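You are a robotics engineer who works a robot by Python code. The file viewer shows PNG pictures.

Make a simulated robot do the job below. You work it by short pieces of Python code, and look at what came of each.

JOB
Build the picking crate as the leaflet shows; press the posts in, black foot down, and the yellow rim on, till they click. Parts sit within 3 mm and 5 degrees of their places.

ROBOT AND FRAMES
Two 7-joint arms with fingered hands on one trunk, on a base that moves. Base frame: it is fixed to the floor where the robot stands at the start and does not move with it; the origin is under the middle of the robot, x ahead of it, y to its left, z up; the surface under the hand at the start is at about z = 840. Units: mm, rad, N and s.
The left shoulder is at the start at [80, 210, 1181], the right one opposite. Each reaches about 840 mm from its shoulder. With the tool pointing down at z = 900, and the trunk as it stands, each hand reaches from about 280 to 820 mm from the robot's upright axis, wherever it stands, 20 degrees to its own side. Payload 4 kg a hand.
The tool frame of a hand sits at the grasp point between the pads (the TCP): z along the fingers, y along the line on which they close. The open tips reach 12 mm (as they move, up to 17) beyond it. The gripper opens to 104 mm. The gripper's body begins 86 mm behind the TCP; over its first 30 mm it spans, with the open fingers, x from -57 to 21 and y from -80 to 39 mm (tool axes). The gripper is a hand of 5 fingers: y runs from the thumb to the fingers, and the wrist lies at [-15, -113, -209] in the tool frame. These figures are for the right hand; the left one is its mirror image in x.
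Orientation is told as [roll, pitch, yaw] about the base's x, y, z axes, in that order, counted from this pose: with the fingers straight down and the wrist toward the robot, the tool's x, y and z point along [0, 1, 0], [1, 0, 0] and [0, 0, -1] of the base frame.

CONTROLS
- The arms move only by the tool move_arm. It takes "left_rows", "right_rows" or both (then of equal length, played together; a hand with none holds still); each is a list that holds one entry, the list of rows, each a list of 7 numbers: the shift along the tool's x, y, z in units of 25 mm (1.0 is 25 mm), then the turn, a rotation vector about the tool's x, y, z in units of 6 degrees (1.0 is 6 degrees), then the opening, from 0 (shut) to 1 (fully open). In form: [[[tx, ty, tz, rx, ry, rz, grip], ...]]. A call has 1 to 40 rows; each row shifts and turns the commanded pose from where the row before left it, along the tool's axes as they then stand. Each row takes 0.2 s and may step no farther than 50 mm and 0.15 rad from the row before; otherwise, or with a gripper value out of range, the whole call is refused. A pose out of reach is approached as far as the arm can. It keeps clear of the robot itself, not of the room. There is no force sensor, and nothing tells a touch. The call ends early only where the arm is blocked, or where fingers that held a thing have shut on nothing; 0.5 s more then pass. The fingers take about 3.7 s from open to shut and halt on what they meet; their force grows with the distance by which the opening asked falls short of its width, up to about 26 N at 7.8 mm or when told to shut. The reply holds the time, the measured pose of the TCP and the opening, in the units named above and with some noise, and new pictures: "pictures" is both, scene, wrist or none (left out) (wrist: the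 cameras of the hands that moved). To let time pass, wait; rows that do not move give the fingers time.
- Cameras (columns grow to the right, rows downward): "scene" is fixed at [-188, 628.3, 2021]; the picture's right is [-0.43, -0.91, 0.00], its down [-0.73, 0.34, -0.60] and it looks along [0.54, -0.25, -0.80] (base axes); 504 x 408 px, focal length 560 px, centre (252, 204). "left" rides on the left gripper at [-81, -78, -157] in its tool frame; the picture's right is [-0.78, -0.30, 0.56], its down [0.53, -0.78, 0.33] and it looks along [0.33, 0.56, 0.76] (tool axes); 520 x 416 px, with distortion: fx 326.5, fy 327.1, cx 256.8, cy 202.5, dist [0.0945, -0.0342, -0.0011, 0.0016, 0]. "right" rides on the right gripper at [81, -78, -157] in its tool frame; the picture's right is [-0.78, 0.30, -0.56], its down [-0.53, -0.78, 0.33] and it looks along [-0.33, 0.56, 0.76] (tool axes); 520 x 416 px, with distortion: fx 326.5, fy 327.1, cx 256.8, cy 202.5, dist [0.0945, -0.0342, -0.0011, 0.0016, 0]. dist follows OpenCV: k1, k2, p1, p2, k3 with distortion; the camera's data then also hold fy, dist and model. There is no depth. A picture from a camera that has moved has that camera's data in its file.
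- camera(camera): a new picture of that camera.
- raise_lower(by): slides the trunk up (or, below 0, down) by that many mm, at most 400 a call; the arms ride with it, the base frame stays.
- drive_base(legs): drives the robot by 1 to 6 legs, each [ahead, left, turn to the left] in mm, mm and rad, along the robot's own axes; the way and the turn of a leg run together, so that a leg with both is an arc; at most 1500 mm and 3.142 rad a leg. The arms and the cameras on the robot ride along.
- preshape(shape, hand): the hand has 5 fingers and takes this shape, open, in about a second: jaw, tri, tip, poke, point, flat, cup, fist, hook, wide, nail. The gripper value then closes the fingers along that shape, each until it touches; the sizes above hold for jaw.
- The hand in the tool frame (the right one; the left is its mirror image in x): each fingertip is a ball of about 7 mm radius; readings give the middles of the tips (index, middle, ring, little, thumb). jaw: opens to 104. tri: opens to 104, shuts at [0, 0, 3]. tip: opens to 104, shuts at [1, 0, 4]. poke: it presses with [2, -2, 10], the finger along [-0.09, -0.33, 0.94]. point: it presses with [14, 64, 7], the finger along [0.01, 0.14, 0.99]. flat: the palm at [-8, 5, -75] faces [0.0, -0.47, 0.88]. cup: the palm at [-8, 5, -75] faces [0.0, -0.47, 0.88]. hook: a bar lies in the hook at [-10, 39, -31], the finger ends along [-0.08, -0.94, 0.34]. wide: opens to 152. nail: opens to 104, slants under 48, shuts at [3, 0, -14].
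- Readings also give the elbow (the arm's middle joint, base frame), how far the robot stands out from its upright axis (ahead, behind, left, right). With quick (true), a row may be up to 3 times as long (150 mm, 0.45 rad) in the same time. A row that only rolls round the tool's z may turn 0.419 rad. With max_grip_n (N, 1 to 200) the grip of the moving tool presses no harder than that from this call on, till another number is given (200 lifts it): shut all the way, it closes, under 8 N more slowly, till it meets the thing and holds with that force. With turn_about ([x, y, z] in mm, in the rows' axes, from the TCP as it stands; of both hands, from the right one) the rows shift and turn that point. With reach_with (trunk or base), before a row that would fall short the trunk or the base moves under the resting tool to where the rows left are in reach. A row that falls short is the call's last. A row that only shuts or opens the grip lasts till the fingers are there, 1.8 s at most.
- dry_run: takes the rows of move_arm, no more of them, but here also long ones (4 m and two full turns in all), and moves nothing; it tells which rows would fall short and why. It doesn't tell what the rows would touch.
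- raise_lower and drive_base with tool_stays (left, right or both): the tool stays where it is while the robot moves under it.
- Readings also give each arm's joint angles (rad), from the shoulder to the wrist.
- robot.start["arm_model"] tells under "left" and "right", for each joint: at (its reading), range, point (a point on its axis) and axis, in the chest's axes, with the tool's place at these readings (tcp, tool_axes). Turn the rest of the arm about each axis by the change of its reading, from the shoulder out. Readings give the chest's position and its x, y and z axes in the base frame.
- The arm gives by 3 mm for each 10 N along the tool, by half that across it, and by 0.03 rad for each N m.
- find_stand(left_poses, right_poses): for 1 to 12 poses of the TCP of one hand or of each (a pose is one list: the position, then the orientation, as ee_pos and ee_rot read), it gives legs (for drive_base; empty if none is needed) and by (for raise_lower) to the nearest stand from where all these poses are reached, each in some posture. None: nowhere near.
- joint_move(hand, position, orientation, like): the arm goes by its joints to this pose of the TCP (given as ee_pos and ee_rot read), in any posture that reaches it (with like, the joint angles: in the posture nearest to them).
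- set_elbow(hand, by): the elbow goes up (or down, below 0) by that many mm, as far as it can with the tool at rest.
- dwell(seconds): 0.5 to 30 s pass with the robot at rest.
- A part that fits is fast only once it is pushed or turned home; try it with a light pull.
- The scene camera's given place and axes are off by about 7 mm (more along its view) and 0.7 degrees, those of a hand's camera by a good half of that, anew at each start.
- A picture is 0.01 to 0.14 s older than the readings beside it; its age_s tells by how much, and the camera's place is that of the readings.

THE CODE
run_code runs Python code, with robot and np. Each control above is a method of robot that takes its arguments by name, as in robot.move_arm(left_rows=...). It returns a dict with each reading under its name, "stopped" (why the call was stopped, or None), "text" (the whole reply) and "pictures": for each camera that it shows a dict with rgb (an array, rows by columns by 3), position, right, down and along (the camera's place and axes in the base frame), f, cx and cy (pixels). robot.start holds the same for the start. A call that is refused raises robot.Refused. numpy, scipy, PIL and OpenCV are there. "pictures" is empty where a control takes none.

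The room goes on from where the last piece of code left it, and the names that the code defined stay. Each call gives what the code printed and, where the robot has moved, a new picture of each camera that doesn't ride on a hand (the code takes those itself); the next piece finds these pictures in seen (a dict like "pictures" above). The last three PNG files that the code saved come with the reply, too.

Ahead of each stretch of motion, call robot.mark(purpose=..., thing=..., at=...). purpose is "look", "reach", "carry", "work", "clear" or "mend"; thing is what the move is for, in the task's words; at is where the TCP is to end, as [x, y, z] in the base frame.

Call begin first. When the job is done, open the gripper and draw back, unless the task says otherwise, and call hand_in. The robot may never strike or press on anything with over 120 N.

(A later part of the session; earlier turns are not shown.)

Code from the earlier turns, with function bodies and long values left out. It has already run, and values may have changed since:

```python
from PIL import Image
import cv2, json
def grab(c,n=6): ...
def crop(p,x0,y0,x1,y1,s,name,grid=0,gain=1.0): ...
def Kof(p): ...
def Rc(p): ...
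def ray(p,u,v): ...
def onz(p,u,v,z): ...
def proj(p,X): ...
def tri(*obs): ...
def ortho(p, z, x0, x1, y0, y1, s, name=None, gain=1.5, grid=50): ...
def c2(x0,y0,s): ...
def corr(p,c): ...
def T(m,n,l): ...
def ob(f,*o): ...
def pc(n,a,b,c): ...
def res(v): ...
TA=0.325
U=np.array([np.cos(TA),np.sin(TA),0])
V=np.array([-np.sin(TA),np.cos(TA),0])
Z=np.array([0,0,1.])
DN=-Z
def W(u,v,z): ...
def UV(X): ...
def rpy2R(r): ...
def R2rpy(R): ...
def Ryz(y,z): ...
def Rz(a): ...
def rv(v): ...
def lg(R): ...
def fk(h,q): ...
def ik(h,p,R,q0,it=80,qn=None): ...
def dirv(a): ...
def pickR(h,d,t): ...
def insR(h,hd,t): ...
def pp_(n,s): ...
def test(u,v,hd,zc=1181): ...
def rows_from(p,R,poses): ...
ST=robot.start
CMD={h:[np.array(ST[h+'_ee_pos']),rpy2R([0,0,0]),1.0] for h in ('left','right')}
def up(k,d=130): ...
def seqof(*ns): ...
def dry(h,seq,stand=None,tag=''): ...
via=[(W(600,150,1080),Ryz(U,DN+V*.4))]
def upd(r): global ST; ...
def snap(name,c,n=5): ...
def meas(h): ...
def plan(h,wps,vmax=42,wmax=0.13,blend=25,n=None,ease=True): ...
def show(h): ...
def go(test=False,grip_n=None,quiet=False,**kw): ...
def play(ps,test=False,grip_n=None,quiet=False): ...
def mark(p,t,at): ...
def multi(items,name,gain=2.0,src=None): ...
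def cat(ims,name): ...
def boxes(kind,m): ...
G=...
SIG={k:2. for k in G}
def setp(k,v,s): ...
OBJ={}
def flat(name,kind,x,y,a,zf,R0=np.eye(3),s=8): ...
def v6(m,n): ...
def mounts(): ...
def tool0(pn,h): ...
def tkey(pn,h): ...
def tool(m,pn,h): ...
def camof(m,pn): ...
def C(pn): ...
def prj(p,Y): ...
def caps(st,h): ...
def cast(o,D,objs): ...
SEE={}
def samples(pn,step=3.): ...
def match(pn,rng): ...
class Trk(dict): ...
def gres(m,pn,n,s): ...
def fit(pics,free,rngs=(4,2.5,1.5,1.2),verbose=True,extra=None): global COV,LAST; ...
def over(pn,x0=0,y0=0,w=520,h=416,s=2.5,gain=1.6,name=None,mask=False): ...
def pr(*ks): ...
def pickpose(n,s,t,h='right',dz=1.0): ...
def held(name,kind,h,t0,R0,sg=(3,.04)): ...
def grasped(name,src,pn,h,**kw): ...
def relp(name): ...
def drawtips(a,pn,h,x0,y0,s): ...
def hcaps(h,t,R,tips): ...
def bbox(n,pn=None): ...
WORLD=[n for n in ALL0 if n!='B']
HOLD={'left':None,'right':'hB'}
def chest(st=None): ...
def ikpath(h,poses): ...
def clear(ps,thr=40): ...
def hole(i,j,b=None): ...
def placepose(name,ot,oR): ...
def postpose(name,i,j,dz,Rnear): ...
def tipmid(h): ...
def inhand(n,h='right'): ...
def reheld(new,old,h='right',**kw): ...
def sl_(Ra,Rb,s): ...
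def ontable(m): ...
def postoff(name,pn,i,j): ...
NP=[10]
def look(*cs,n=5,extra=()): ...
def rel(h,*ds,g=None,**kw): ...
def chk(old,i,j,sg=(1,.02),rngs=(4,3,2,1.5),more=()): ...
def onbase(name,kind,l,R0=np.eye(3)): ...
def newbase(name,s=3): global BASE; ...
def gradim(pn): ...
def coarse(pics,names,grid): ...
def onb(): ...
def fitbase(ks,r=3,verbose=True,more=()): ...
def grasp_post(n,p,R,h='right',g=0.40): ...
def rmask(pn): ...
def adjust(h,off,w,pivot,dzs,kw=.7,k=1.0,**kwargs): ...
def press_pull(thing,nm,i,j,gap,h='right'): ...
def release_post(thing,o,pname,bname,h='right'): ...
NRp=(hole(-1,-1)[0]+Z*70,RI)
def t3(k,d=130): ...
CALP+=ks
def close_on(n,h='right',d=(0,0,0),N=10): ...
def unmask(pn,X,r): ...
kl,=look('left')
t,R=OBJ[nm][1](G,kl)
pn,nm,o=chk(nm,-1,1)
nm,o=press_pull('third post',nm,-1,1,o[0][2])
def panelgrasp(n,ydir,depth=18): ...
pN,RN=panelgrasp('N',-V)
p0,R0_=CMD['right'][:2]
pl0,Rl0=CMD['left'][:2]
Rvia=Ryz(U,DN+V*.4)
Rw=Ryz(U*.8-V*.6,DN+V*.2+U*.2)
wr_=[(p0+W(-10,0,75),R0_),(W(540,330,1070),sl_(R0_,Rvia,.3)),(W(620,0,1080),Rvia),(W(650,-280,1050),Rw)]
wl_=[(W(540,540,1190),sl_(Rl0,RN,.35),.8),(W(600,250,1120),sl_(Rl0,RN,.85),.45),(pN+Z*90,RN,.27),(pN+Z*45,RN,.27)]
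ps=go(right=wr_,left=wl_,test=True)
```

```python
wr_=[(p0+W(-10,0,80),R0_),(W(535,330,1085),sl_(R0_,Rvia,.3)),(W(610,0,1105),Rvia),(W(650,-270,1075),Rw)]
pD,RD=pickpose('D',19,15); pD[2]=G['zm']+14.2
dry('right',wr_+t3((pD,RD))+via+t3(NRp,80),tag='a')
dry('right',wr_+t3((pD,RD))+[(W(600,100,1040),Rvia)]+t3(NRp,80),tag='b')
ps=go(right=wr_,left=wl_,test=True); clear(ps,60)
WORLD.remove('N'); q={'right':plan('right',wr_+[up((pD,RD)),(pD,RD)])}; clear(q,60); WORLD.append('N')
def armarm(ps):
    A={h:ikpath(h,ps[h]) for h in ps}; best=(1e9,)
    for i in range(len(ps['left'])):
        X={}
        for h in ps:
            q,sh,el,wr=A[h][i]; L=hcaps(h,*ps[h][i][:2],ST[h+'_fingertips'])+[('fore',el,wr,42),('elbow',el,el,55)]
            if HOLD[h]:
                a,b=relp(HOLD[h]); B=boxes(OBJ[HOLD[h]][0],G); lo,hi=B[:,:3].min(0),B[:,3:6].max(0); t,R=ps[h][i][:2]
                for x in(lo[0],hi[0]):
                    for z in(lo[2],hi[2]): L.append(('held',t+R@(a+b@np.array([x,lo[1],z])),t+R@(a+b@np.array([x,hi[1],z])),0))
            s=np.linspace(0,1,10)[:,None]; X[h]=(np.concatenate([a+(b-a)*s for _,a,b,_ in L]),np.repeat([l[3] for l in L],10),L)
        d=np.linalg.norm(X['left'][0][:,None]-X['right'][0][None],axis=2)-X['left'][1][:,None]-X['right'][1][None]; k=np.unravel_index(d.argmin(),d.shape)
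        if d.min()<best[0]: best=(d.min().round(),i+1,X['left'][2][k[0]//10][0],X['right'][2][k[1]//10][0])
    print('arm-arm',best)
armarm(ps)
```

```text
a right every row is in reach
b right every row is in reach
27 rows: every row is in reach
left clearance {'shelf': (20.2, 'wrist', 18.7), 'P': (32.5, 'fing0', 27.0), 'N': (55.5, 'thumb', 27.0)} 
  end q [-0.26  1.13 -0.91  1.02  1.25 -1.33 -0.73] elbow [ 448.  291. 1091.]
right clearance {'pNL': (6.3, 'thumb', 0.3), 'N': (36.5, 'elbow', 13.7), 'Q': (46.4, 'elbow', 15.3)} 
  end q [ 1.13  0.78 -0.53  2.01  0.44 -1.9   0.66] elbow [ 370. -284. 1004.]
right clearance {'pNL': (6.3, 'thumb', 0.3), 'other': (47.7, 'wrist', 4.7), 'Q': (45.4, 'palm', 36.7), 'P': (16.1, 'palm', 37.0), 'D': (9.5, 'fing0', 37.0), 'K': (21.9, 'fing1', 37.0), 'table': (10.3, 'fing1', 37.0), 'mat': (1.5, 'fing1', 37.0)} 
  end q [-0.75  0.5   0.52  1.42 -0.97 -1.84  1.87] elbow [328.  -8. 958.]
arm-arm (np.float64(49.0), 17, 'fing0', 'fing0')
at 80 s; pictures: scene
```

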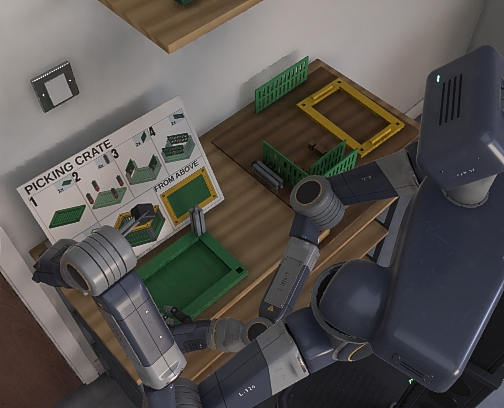

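```python
def both(first,wf,ws,lag,**kw):
    second='left' if first=='right' else 'right'
    a=plan(first,wf,**kw); b=[tuple(CMD[second])]*lag+plan(second,ws,**kw)
    if len(b)<len(a): b=[tuple(CMD[second])]*lag+plan(second,ws,n=len(a)-lag,**kw)
    a=a+[a[-1]]*(len(b)-len(a)); return {first:a,second:b}
wr_=[(p0+W(-10,0,80),R0_),(W(525,330,1085),sl_(R0_,Rvia,.3)),(W(575,0,1105),Rvia),(W(630,-270,1075),Rw)]
ps=both('right',wr_,wl_,7); play(ps,test=True); clear(ps,60); armarm(ps)
mark('reach','long panel that blocks the last post',pN)
upd(robot.preshape(shape='tri',hand='left'))
play(ps)
ks=look('left','right','scene'); CALP+=ks
fit(ks,['T'],rngs=(4,3),verbose=False)
fit(CALP,lambda k:True,rngs=(3,2,1.5,1.2),verbose=False); pr('left','right','zb','zm','N','D',tkey(ks[0],'left'))
fit(ks,['T'],rngs=(1.2,))
Image.fromarray(drawtips(over(ks[0],s=2.5),ks[0],'left',0,0,2.5)).save('a.png')
```

```text
30 rows: every row is in reach
right clearance {'pNL': (6.3, 'thumb', 0.3), 'N': (33.2, 'elbow', 14.3), 'Q': (45.9, 'elbow', 17.3)} 
  end q [ 1.29  0.82 -0.67  2.07  0.56 -1.89  0.74] elbow [ 343. -308. 1012.]
left clearance {'shelf': (20.5, 'wrist', 22.7), 'P': (32.5, 'fing0', 30.0), 'N': (55.5, 'thumb', 30.0)} 
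  end q [-0.26  1.13 -0.91  1.02  1.25 -1.33 -0.73] elbow [ 448.  291. 1091.]
arm-arm (np.float64(117.0), 4, 'thumb', 'palm')
right t 88.1 stop None UV [ 628.7 -271.8 1074.9] err [-1.3 -1.8 -0.1] rot mrad [ 5.  1. -4.] gap 43.8 elbow [ 519.   39. 1212.] chest z 1231.5 
  q [-0.279, 1.524, 1.375, 2.086, -0.929, -1.536, -0.813] 
  tips [[8.9, 28.5, 4.4], [-7.7, 28.7, 3.8], [-24.9, -7.0, -55.4], [-35.8, -7.5, -61.8], [-0.7, -29.6, 3.0]]
left t 88.1 stop None UV [613.1 -43.9 970.3] err [-1.   1.6  0.8] rot mrad [ 4.  0. -1.] gap 28.2 elbow [ 464.  316. 1127.] chest z 1231.5 
  q [-0.192, 1.243, -1.175, 1.037, 1.47, -1.206, -0.677] 
  tips [[-8.3, 20.7, 3.9], [8.0, 20.4, 4.5], [24.1, -6.6, -55.8], [36.6, -8.0, -62.2], [1.2, -22.5, 2.6]]
zm=848.72(0.26), zb=857.53(0.26), D.x=646.96(0.19), D.y=200.11(0.17), D.a=0.3109(0.0012), N.x=596.34(0.17), N.y=153.77(0.18), N.a=1.8967(0.0009), left.0=-3.52(0.44), left.1=0.23(0.42), left.2=-6.33(0.39), left.3=0.0052(0.0008), left.4=0.0033(0.0008), left.5=-0.0029(0.0007), right.0=-0.94(0.23), right.1=-2.96(0.20), right.2=0.21(0.27), right.3=-0.0037(0.0004), right.4=0.0009(0.0004), right.5=-0.0037(0.0005), Tl88.1.0=-0.39(0.30), Tl88.1.1=-0.48(0.31), Tl88.1.2=0.16(0.31), Tl88.1.3=-0.0010(0.0008), Tl88.1.4=0.0010(0.0008), Tl88.1.5=0.0003(0.0007)
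L34:D(135 0.23) L34:F(15 0.12) L34:P(154 0.09) L34:Q(133 0.18) L34:K(158 0.15) L34:mat(67 0.07) L34:rim(192 0.12) L34:N(113 0.10) R34:F(115 0.09) R34:K(51 0.17) R34:mat(25 0.07) R34:rim(252 0.22) S34:D(20 0.09) S34:F(20 0.12) S34:P(5 0.22) S34:Q(4 0.95) S34:K(5 0.17) S34:mat(20 0.04) S34:base4(83 0.12) S34:pFL(64 0.23) S34:pFR(19 0.21) S34:pNL(79 0.15) S34:N(13 0.12)
at 88 s; pictures: scene, a.png
```

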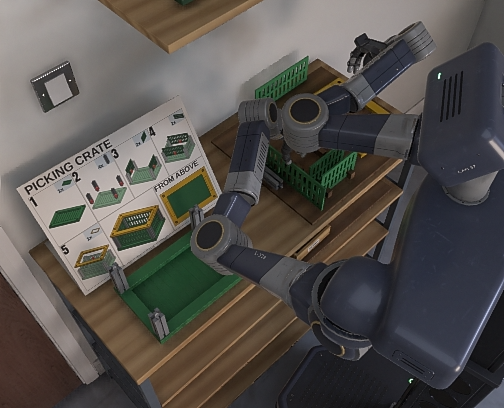

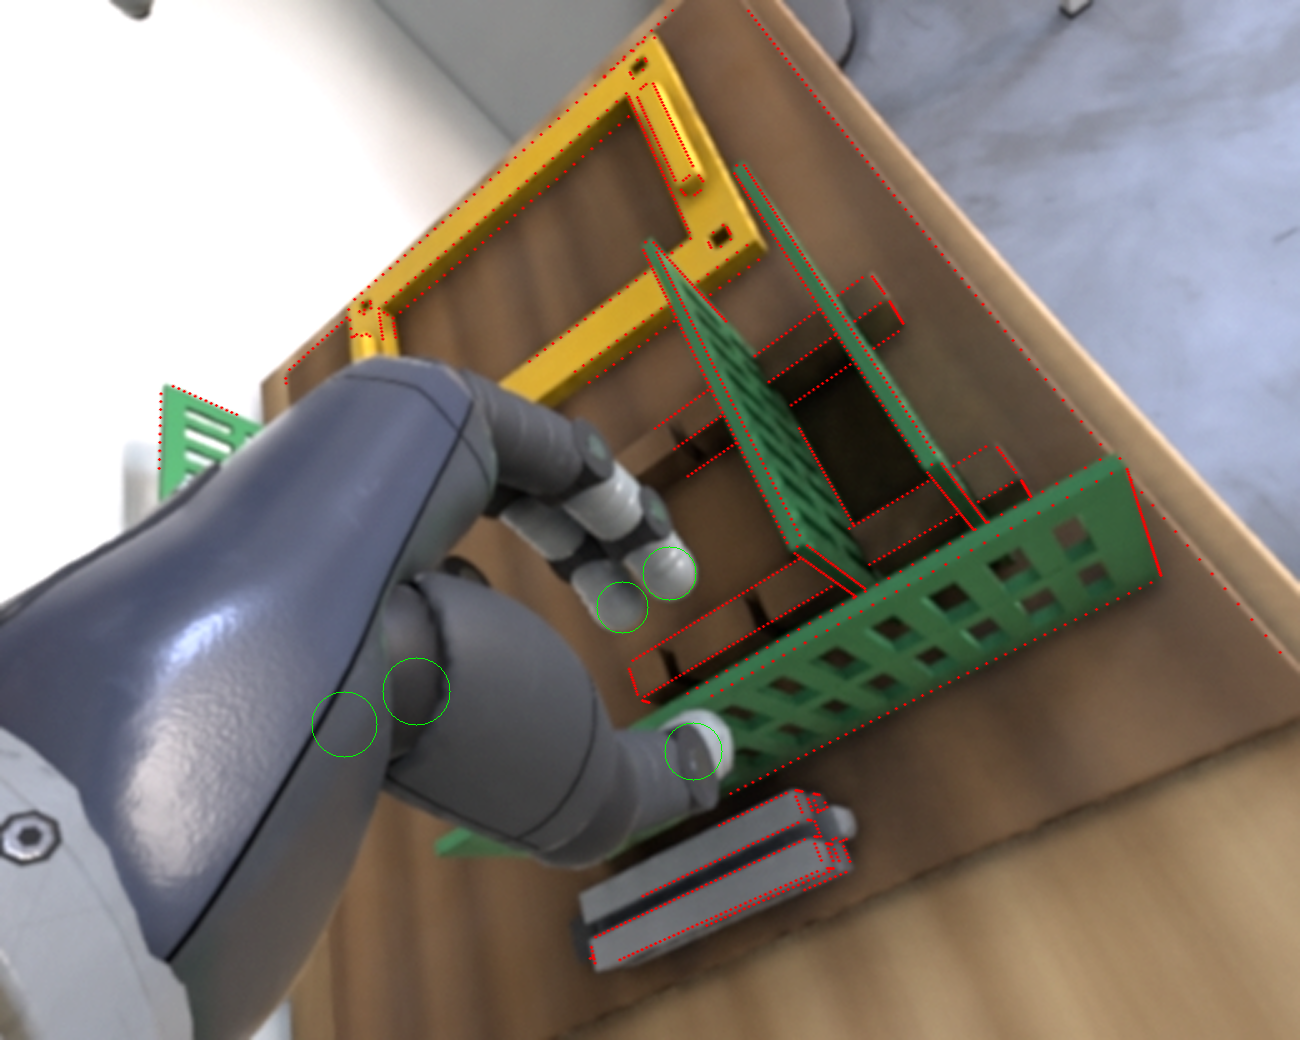

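```python
pN,RN=panelgrasp('N',-V); pN=pN+W(.5,-.8,0)
go(left=[(pN,RN,.25)],vmax=22)
pn,=look('left'); fit([pn],['T'],rngs=(3,2,1.5))
def tipsin(pn,h,n):
    t,R=tool(G,pn,h); ot,oR=OBJ[n][1](G,pn); X=np.array([(oR.T@(t+R@np.array(ST[h+'_fingertips'][i])-ot)) for i in(0,1,4)]); print('tips in',n,X.round(1).tolist(),'mid',((X[0]+X[1])/2+X[2])/2); return oR@(((X[0]+X[1])/2+X[2])/2)
d=tipsin(pn,'left','N'); print(UV(d))
Image.fromarray(drawtips(over(pn,s=2.5),pn,'left',0,0,2.5)).save('a.png')
```

```text
left t 89.1 stop None UV [613.5 -46.8 923.4] err [-1.3 -0.6 -1. ] rot mrad [ 4.  2. -1.] gap 27.0 elbow [ 456.  311. 1106.] chest z 1231.5 
  q [-0.206, 1.162, -1.187, 0.993, 1.435, -1.143, -0.738] 
  tips [[-7.9, 20.3, 3.8], [8.0, 20.4, 4.5], [24.1, -6.6, -55.8], [36.6, -8.0, -62.2], [0.5, -21.8, 3.6]]
L35:D(163 0.38) L35:F(32 0.10) L35:P(198 0.10) L35:Q(144 0.21) L35:K(89 0.16) L35:mat(68 0.13) L35:rim(255 0.22) L35:N(123 0.12)
tips in N [[-21.6, 9.6, 72.5], [-21.7, -6.3, 71.8], [20.5, 1.1, 72.9]] mid [-0.6   1.38 72.52]
[-1.38 -0.61 72.52]
at 89 s; pictures: scene, a.png
```

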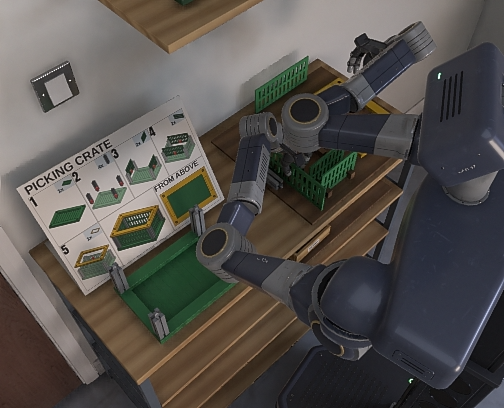

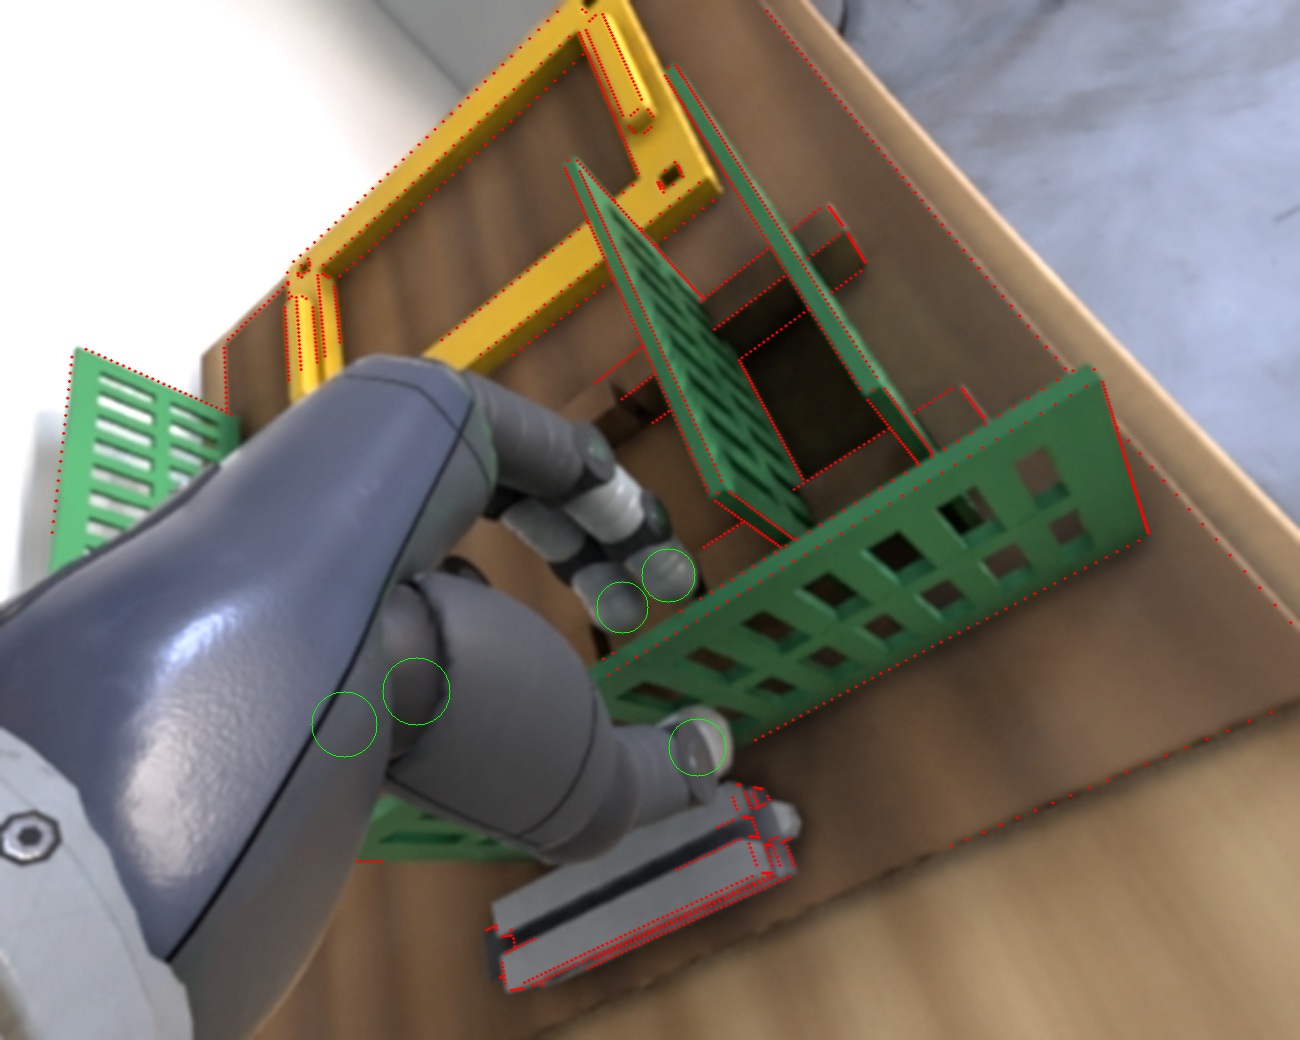

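```python
def face(pn,n,s=5):
    t,R=OBJ[n][1](G,pn); p=C(pn); sd=np.sign((p['position']-t)@R[:,0]); L=G['LL'] if OBJ[n][0]=='long' else G['SL']
    ys=np.arange(-115,115,1/s); zs=np.arange(95,-5,-1/s); YY,ZZ=np.meshgrid(ys,zs)
    uv=proj(p,np.stack([np.full(YY.size,sd*G['th']),YY.ravel(),ZZ.ravel()],1)@R.T+t).astype(np.float32)
    a=cv2.remap(np.clip(p['rgb']*2.,0,255).astype(np.uint8),uv[:,0].reshape(YY.shape),uv[:,1].reshape(YY.shape),cv2.INTER_CUBIC)
    for y in range(-110,111,10):
        for z in range(0,91,10): cv2.circle(a,(int((y+115)*s),int((95-z)*s)),1 if y%50 else 2,(255,0,255),-1)
    return a
Image.fromarray(np.concatenate([face('R23','N'),face('R23','P')])).save('b.png')
rel('left',(1,.4,0),g=0.0,grip_n=10)
pn,=look('left'); over(pn,s=2.5,name='a.png');
```

```text
left t 89.8 stop None UV [614.3 -47.  925.8] err [-1.4 -1.2  1.4] rot mrad [ 4.  2. -1.] gap 13.8 elbow [ 456.  311. 1106.] chest z 1231.5 
  q [-0.206, 1.162, -1.185, 0.988, 1.436, -1.145, -0.742] 
  tips [[-9.6, 13.7, 4.2], [7.4, 12.2, 4.6], [24.1, -6.6, -55.8], [36.6, -8.0, -62.2], [0.4, -14.4, 3.6]]
at 90 s; pictures: scene, b.png, a.png
```

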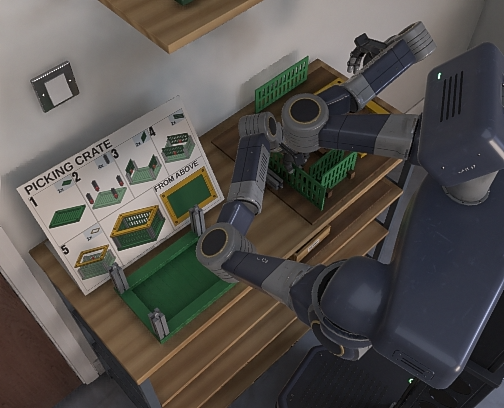

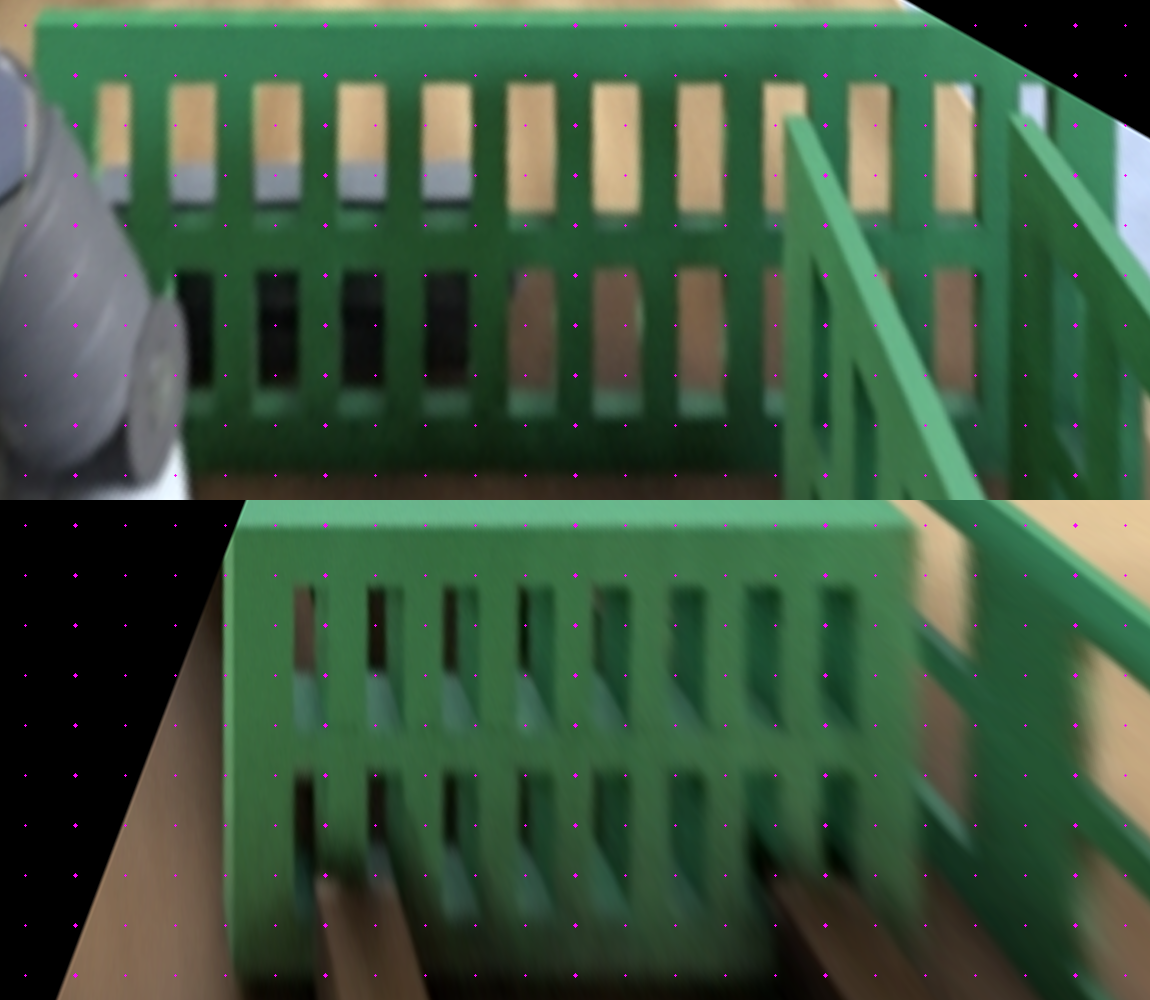

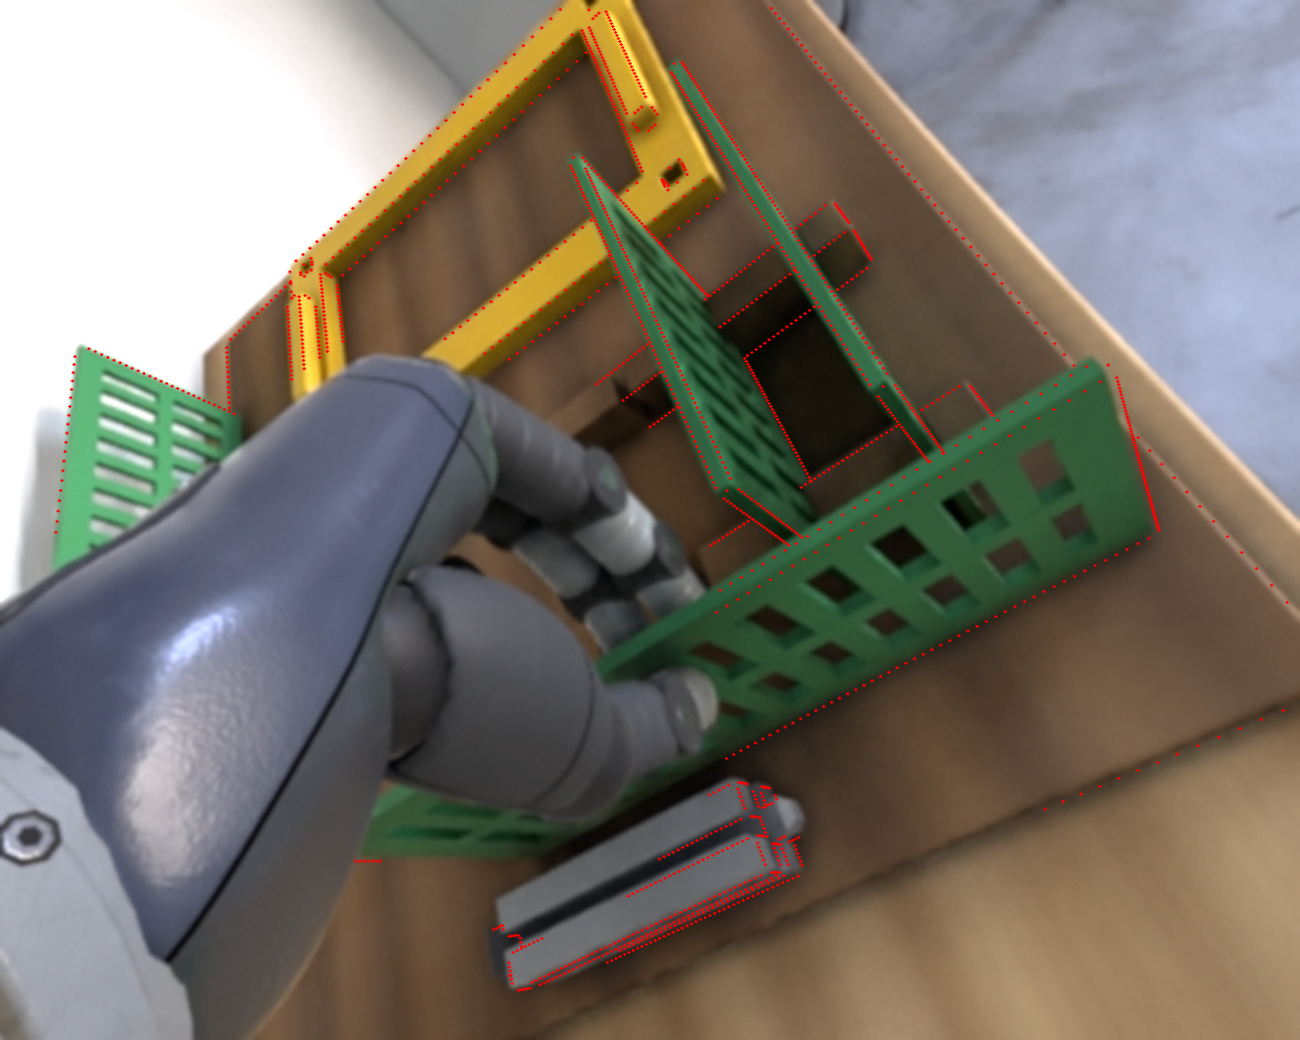

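```python
_boxes0=boxes
for k,v,s in(('pLo',17.03,.1),('pSh',15.05,.1),('sb',3.7,.2),('se',12,.3)): setp(k,v,s)
def boxes(kind,m):
    if kind not in('long','short'): return _boxes0(kind,m)
    L,pt,n=(m['LL'],m['pLo'],5) if kind=='long' else (m['SL'],m['pSh'],3); t=m['th'];H=m['PH'];e=m['se'];b=m['sb']
    B=[[-t,-L+e,0,t,L-e,e,5],[-t,-L+e,H-e,t,L-e,H,5],[-t,-L+e,H/2-4,t,L-e,H/2+4,5],[-t,-L,0,t,-L+e,H,5],[-t,L-e,0,t,L,H,5]]
    return np.array(B+[[-t,k*pt-b,e,t,k*pt+b,H-e,5] for k in range(-n,n+1)],float)
rel('left',(0,0,0),(0,0,0),g=0.0,grip_n=10)
WORLD.remove('N'); pn,=look('left',extra=['~N']); fit([pn],['T'],rngs=(3,2),verbose=False)
nN='h%d'%NP[0]; grasped(nN,'N',pn,'left'); SEE[pn]=WORLD+[nN]; HOLD['left']=nN
fit([pn],[nN],rngs=(5,4,3,2,1.5)); inhand(nN,'left')
over(pn,s=2.5,name='a.png');
```

```text
left t 91.0 stop None UV [614.2 -47.1 925.6] err [-1.5 -1.3  1.2] rot mrad [ 4.  0. -1.] gap 0.1 elbow [ 456.  311. 1106.] chest z 1231.5 
  q [-0.206, 1.162, -1.185, 0.99, 1.436, -1.145, -0.742] 
  tips [[-7.6, 6.7, 4.0], [9.0, 6.7, 3.6], [24.8, -6.4, -60.8], [36.1, -7.5, -66.0], [0.4, -8.4, 3.4]]
L37:D(190 0.22) L37:F(148 0.18) L37:P(588 0.21) L37:Q(263 0.38) L37:K(101 0.17) L37:mat(69 0.18) L37:rim(257 0.21) L37:h37(524 0.15)
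h37.0=0.11(0.05), h37.1=0.95(0.12), h37.2=0.12(0.21), h37.3=0.0521(0.0019), h37.4=-0.0022(0.0016), h37.5=-0.0424(0.0015)
  t [ 0.39 -3.44 76.53] tips in part frame [array([-6.3,  8.4, 72.9]), array([-7. , -8.2, 73.3]), array([ 8.4, -0.3, 72.8])]
at 91 s; pictures: scene, a.png
```

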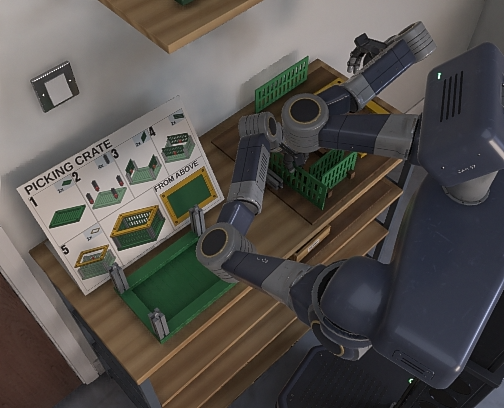

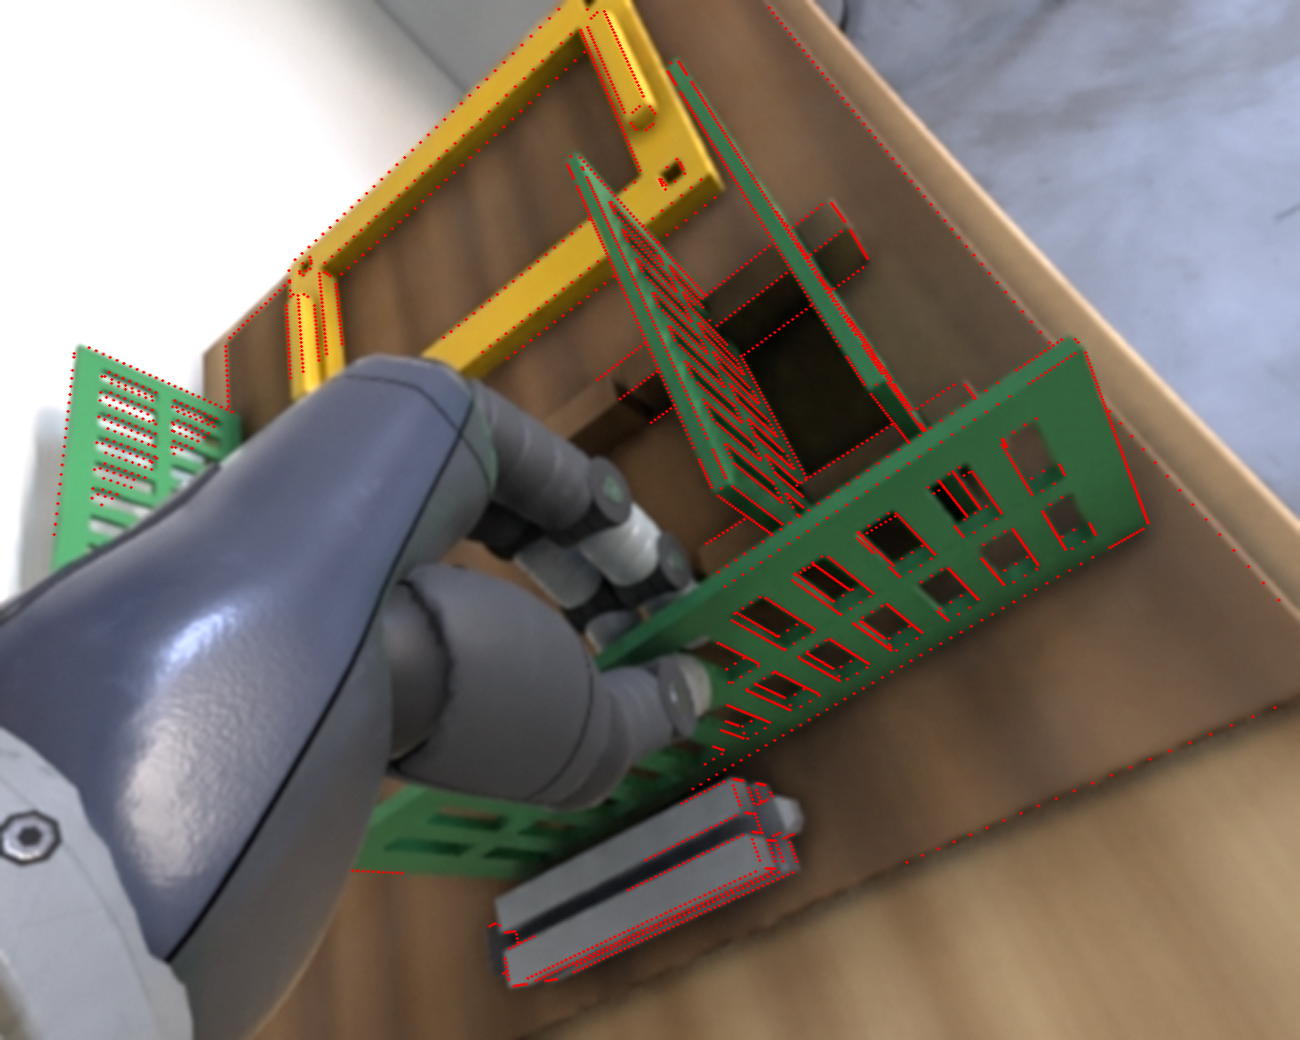

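```python
def refit_held(h,sg=(1.5,.04),rngs=(6,4,3,2,1.5),cams=None,more=()):
    ks=look(*(cams or (h,))); n2='h%d%s'%(NP[0],h[0]); old=HOLD[h]; reheld(n2,old,h,sg=sg)
    for k in ks: SEE[k]=[n2 if n==old else n for n in SEE[k]]
    fit(ks[:1],['T',n2,*more],rngs=rngs); inhand(n2,h); return ks,n2
mark('carry','long panel that blocks the last post',W(480,660,1060))
rel('left',(0,0,5),(0,0,8))
ks,nN=refit_held('left'); over(ks[0],s=2,name='a.png')
print(UV(OBJ[nN][1](G,ks[0])[0]))
```

```text
left t 91.9 stop None UV [614.  -46.  937.6] err [-1.8 -0.2  0.2] rot mrad [ 4.  2. -1.] gap 0.0 elbow [ 458.  310. 1112.] chest z 1231.5 
  q [-0.204, 1.182, -1.175, 1.005, 1.438, -1.166, -0.723] 
  tips [[-7.6, 6.7, 4.0], [9.0, 6.7, 3.6], [25.1, -6.0, -65.4], [37.6, -5.9, -70.6], [0.4, -8.4, 3.4]]
L38:D(162 0.25) L38:F(108 0.21) L38:P(552 0.21) L38:Q(270 0.40) L38:K(86 0.13) L38:mat(56 0.16) L38:rim(237 0.19) L38:h38l(549 0.15)
h38l.0=0.19(0.05), h38l.1=-0.05(0.10), h38l.2=0.09(0.19), h38l.3=0.0028(0.0018), h38l.4=-0.0050(0.0015), h38l.5=-0.0120(0.0013)
  t [ 0.16 -3.71 76.6 ] tips in part frame [array([-6.3,  8.6, 73. ]), array([-7.2, -7.9, 73.5]), array([ 8.4, -0.2, 72.9])]
[613.09 -41.64 861.56]
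at 92 s; pictures: scene, a.png
```

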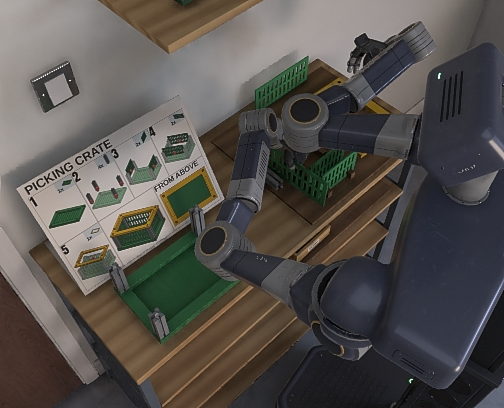

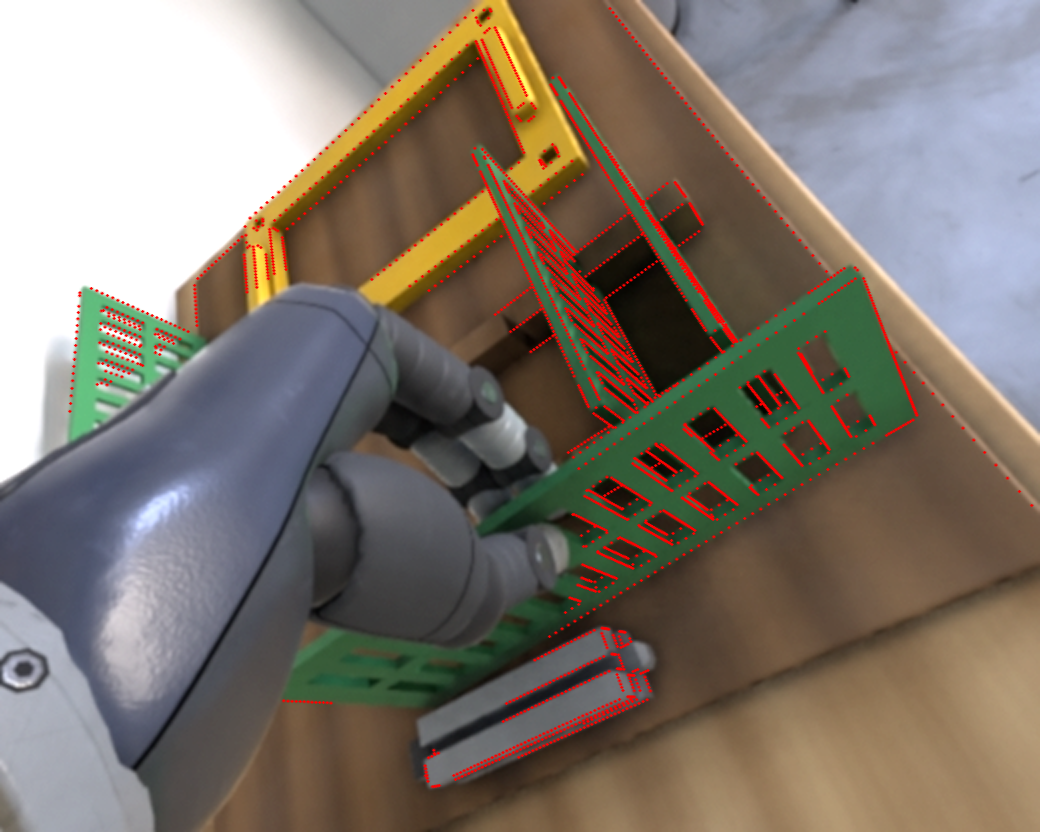

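```python
pl0=CMD['left'][0]; Rpk=Ryz(dirv(TA-.5),DN); ppk=W(530,650,1080)
wl_=[(pl0+W(0,4,48),RN),(W(610,90,1040),RN),(W(590,200,1080),sl_(RN,Rpk,.15)),(ppk,Rpk)]
pD,RD=pickpose('D',19,15); pD[2]=G['zm']+14.2; pD=pD+RD[:,1]*.8
p0,R0_=CMD['right'][:2]
wr_=[(W(655,-70,1010),sl_(R0_,RD,.9)),(pD+Z*60,RD,.42)]
ps=both('left',wl_,wr_,11,vmax=38); play(ps,test=True); clear(ps,60); armarm(ps)
```

```text
22 rows: every row is in reach
left clearance {'table*': (26.1, 'held', 0.3), 'D': (59.9, 'thumb', 0.3), 'D*': (2.6, 'held', 0.7), 'P': (23.6, 'fing0', 0.3), 'P*': (22.1, 'held', 0.3), 'Q*': (19.7, 'held', 0.3), 'K*': (34.6, 'held', 0.3), 'mat*': (17.4, 'held', 0.3), 'shelf': (36.6, 'wrist', 7.7), 'leaflet*': (57.9, 'held', 5.7), 'pFR*': (39.3, 'held', 8.7), 'pFL*': (45.5, 'held', 14.0), 'pNL*': (45.9, 'held', 16.7)} 
  end q [ 1.22  1.32 -0.83  1.06  1.5  -1.69 -0.93] elbow [ 212.  581. 1144.]
right clearance {'P': (30.8, 'fing3', 21.3), 'D': (40.8, 'fing1', 22.0), 'K': (52.6, 'fing1', 22.0)} 
  end q [-1.18  1.13  1.51  1.51 -1.77 -1.32  1.62] elbow [ 295.  152. 1103.]
arm-arm (np.float64(-17.0), 3, 'cam', 'elbow')
at 92 s; pictures: scene
```

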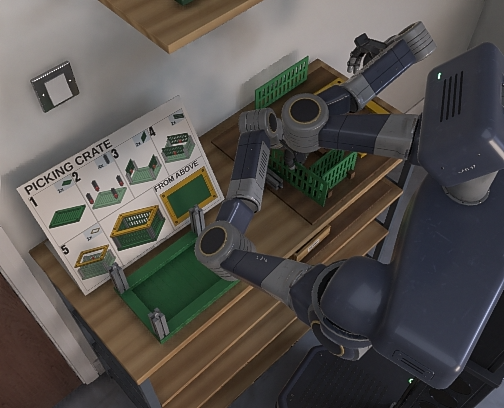

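```python
def planfrom(h,pre,wps,**kw):
    sv=CMD[h]; CMD[h]=list(pre[-1]); out=list(pre)+plan(h,wps,**kw); CMD[h]=sv; return out
a=planfrom('left',[(pl0+Z*10,RN,0.),(pl0+W(2,1,21),RN,0.)],[(W(635,70,964),RN),(W(620,130,1072),RN),(W(590,260,1085),sl_(RN,Rpk,.15)),(ppk,Rpk)],vmax=38,blend=18)
b=[tuple(CMD['right'])]*13+plan('right',wr_,n=len(a)-13+2); a=a+[a[-1]]*2
ps={'left':a,'right':b}; play(ps,test=True); clear(ps,45); armarm(ps)
print(np.abs(np.array(rows_from(*CMD['right'][:2],b))).max(0))
```

```text
26 rows: every row is in reach
left clearance {'table*': (23.6, 'held', 0.3), 'D*': (4.2, 'held', 1.3), 'P': (22.8, 'fing0', 0.3), 'P*': (21.2, 'held', 0.3), 'Q*': (18.8, 'held', 0.3), 'K*': (33.8, 'held', 1.0), 'mat*': (14.8, 'held', 0.3), 'leaflet*': (21.2, 'held', 6.7), 'shelf': (19.8, 'wrist', 9.7), 'pFR*': (44.5, 'held', 11.0)} 
  end q [ 1.22  1.32 -0.83  1.06  1.5  -1.69 -0.93] elbow [ 212.  581. 1144.]
right clearance {'P': (30.8, 'fing3', 25.3), 'D': (40.8, 'fing1', 26.0)} 
  end q [-1.18  1.13  1.51  1.51 -1.76 -1.32  1.62] elbow [ 295.  152. 1103.]
arm-arm (np.float64(11.0), 2, 'cam', 'elbow')
[0.65 0.88 1.06 0.22 0.03 0.93 0.42]
at 92 s; pictures: scene
```

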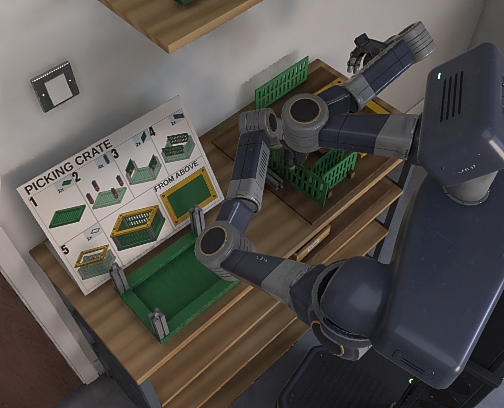

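```python
a=planfrom('left',[(pl0+Z*10,RN,0.),(pl0+W(2,1,21),RN,0.)],[(W(628,70,963),RN),(W(606,130,1070),RN),(W(585,260,1085),sl_(RN,Rpk,.15)),(ppk,Rpk)],vmax=38,blend=18)
b=[tuple(CMD['right'])]*14+plan('right',wr_); a=a+[a[-1]]*max(0,len(b)-len(a)); b=b+[b[-1]]*(len(a)-len(b))
ps={'left':a,'right':b}; clear(ps,35); armarm(ps)
mark('carry','long panel that blocks the last post',ppk)
play(ps)
ks,nN=refit_held('left',cams=('left','right','scene'))
fit(ks,['T'],rngs=(4,3,2,1.5)); fit(ks[1:],['T','D'],rngs=(2,1.5)); pr('D')
over(ks[0],s=2,name='a.png'); over(ks[1],s=2,name='b.png');
```

```text
left clearance {'table*': (23.6, 'held', 0.3), 'D*': (4.2, 'held', 1.3), 'P': (22.8, 'fing0', 0.3), 'P*': (21.2, 'held', 0.3), 'Q*': (18.8, 'held', 0.3), 'K*': (33.8, 'held', 1.0), 'mat*': (14.8, 'held', 0.3), 'leaflet*': (26.2, 'held', 6.3), 'shelf': (25.1, 'wrist', 9.7)} 
  end q [ 1.22  1.32 -0.83  1.06  1.5  -1.69 -0.93] elbow [ 212.  581. 1144.]
right clearance {'P': (30.8, 'fing3', 24.3)} 
  end q [-1.18  1.13  1.51  1.51 -1.77 -1.32  1.62] elbow [ 295.  152. 1103.]
arm-arm (np.float64(11.0), 2, 'cam', 'elbow')
left t 98.2 stop None UV [ 528.4  649.4 1080.4] err [-1.6 -0.6  0.4] rot mrad [-2.  5.  2.] gap 0.0 elbow [ 206.  583. 1144.] chest z 1230.5 
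  q [1.248, 1.325, -0.852, 1.105, 1.527, -1.686, -0.902] 
  tips [[-7.6, 6.7, 4.0], [9.0, 6.7, 3.6], [25.1, -4.1, -64.6], [37.6, -5.9, -70.6], [0.4, -8.4, 3.4]]
right t 98.2 stop None UV [654.3 -18.8 923.7] err [-2.7 -1.4  0.8] rot mrad [2. 4. 1.] gap 43.8 elbow [ 296.  158. 1103.] chest z 1230.5 
  q [-1.19, 1.134, 1.52, 1.552, -1.756, -1.311, 1.59] 
  tips [[8.9, 28.5, 4.4], [-7.7, 28.7, 3.8], [-24.9, -7.0, -55.4], [-35.8, -7.5, -61.8], [-0.7, -29.6, 3.0]]
L39:base4(143 0.14) L39:pFL(155 0.17) L39:pNL(210 0.09) L39:h39l(542 0.13)
h39l.0=0.12(0.04), h39l.1=-0.14(0.07), h39l.2=-0.14(0.15), h39l.3=0.0020(0.0011), h39l.4=-0.0002(0.0011), h39l.5=0.0076(0.0008)
  t [ 0.29 -4.   76.45] tips in part frame [array([-6.5,  8.7, 72.9]), array([-7.2, -7.9, 73.4]), array([ 8.2,  0. , 72.7])]
L39:base4(144 0.12) L39:pFL(155 0.15) L39:pNL(210 0.08) L39:h39l(542 0.14) R39:D(253 0.09) R39:F(78 0.26) R39:P(68 0.09) R39:Q(81 0.13) R39:K(43 0.11) R39:mat(88 0.56) R39:rim(315 0.15) S39:F(212 0.25) S39:P(124 0.15) S39:Q(25 0.59) S39:K(22 0.10) S39:mat(25 0.06) S39:rim(123 0.11) S39:base4(170 0.14) S39:pFL(66 0.25) S39:pFR(95 0.16) S39:pNL(88 0.20) S39:h39l(24 0.25)
R39:D(253 0.08) R39:F(78 0.32) R39:P(69 0.09) R39:Q(80 0.11) R39:K(43 0.10) R39:mat(88 0.46) R39:rim(314 0.14) S39:F(212 0.25) S39:P(124 0.15) S39:Q(25 0.59) S39:K(22 0.10) S39:mat(25 0.06) S39:rim(123 0.11) S39:base4(170 0.14) S39:pFL(66 0.25) S39:pFR(95 0.16) S39:pNL(88 0.20) S39:h39l(24 0.13)
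D.x=646.99(0.16), D.y=199.96(0.11), D.a=0.3108(0.0017)
at 98 s; pictures: scene, a.png, b.png
```

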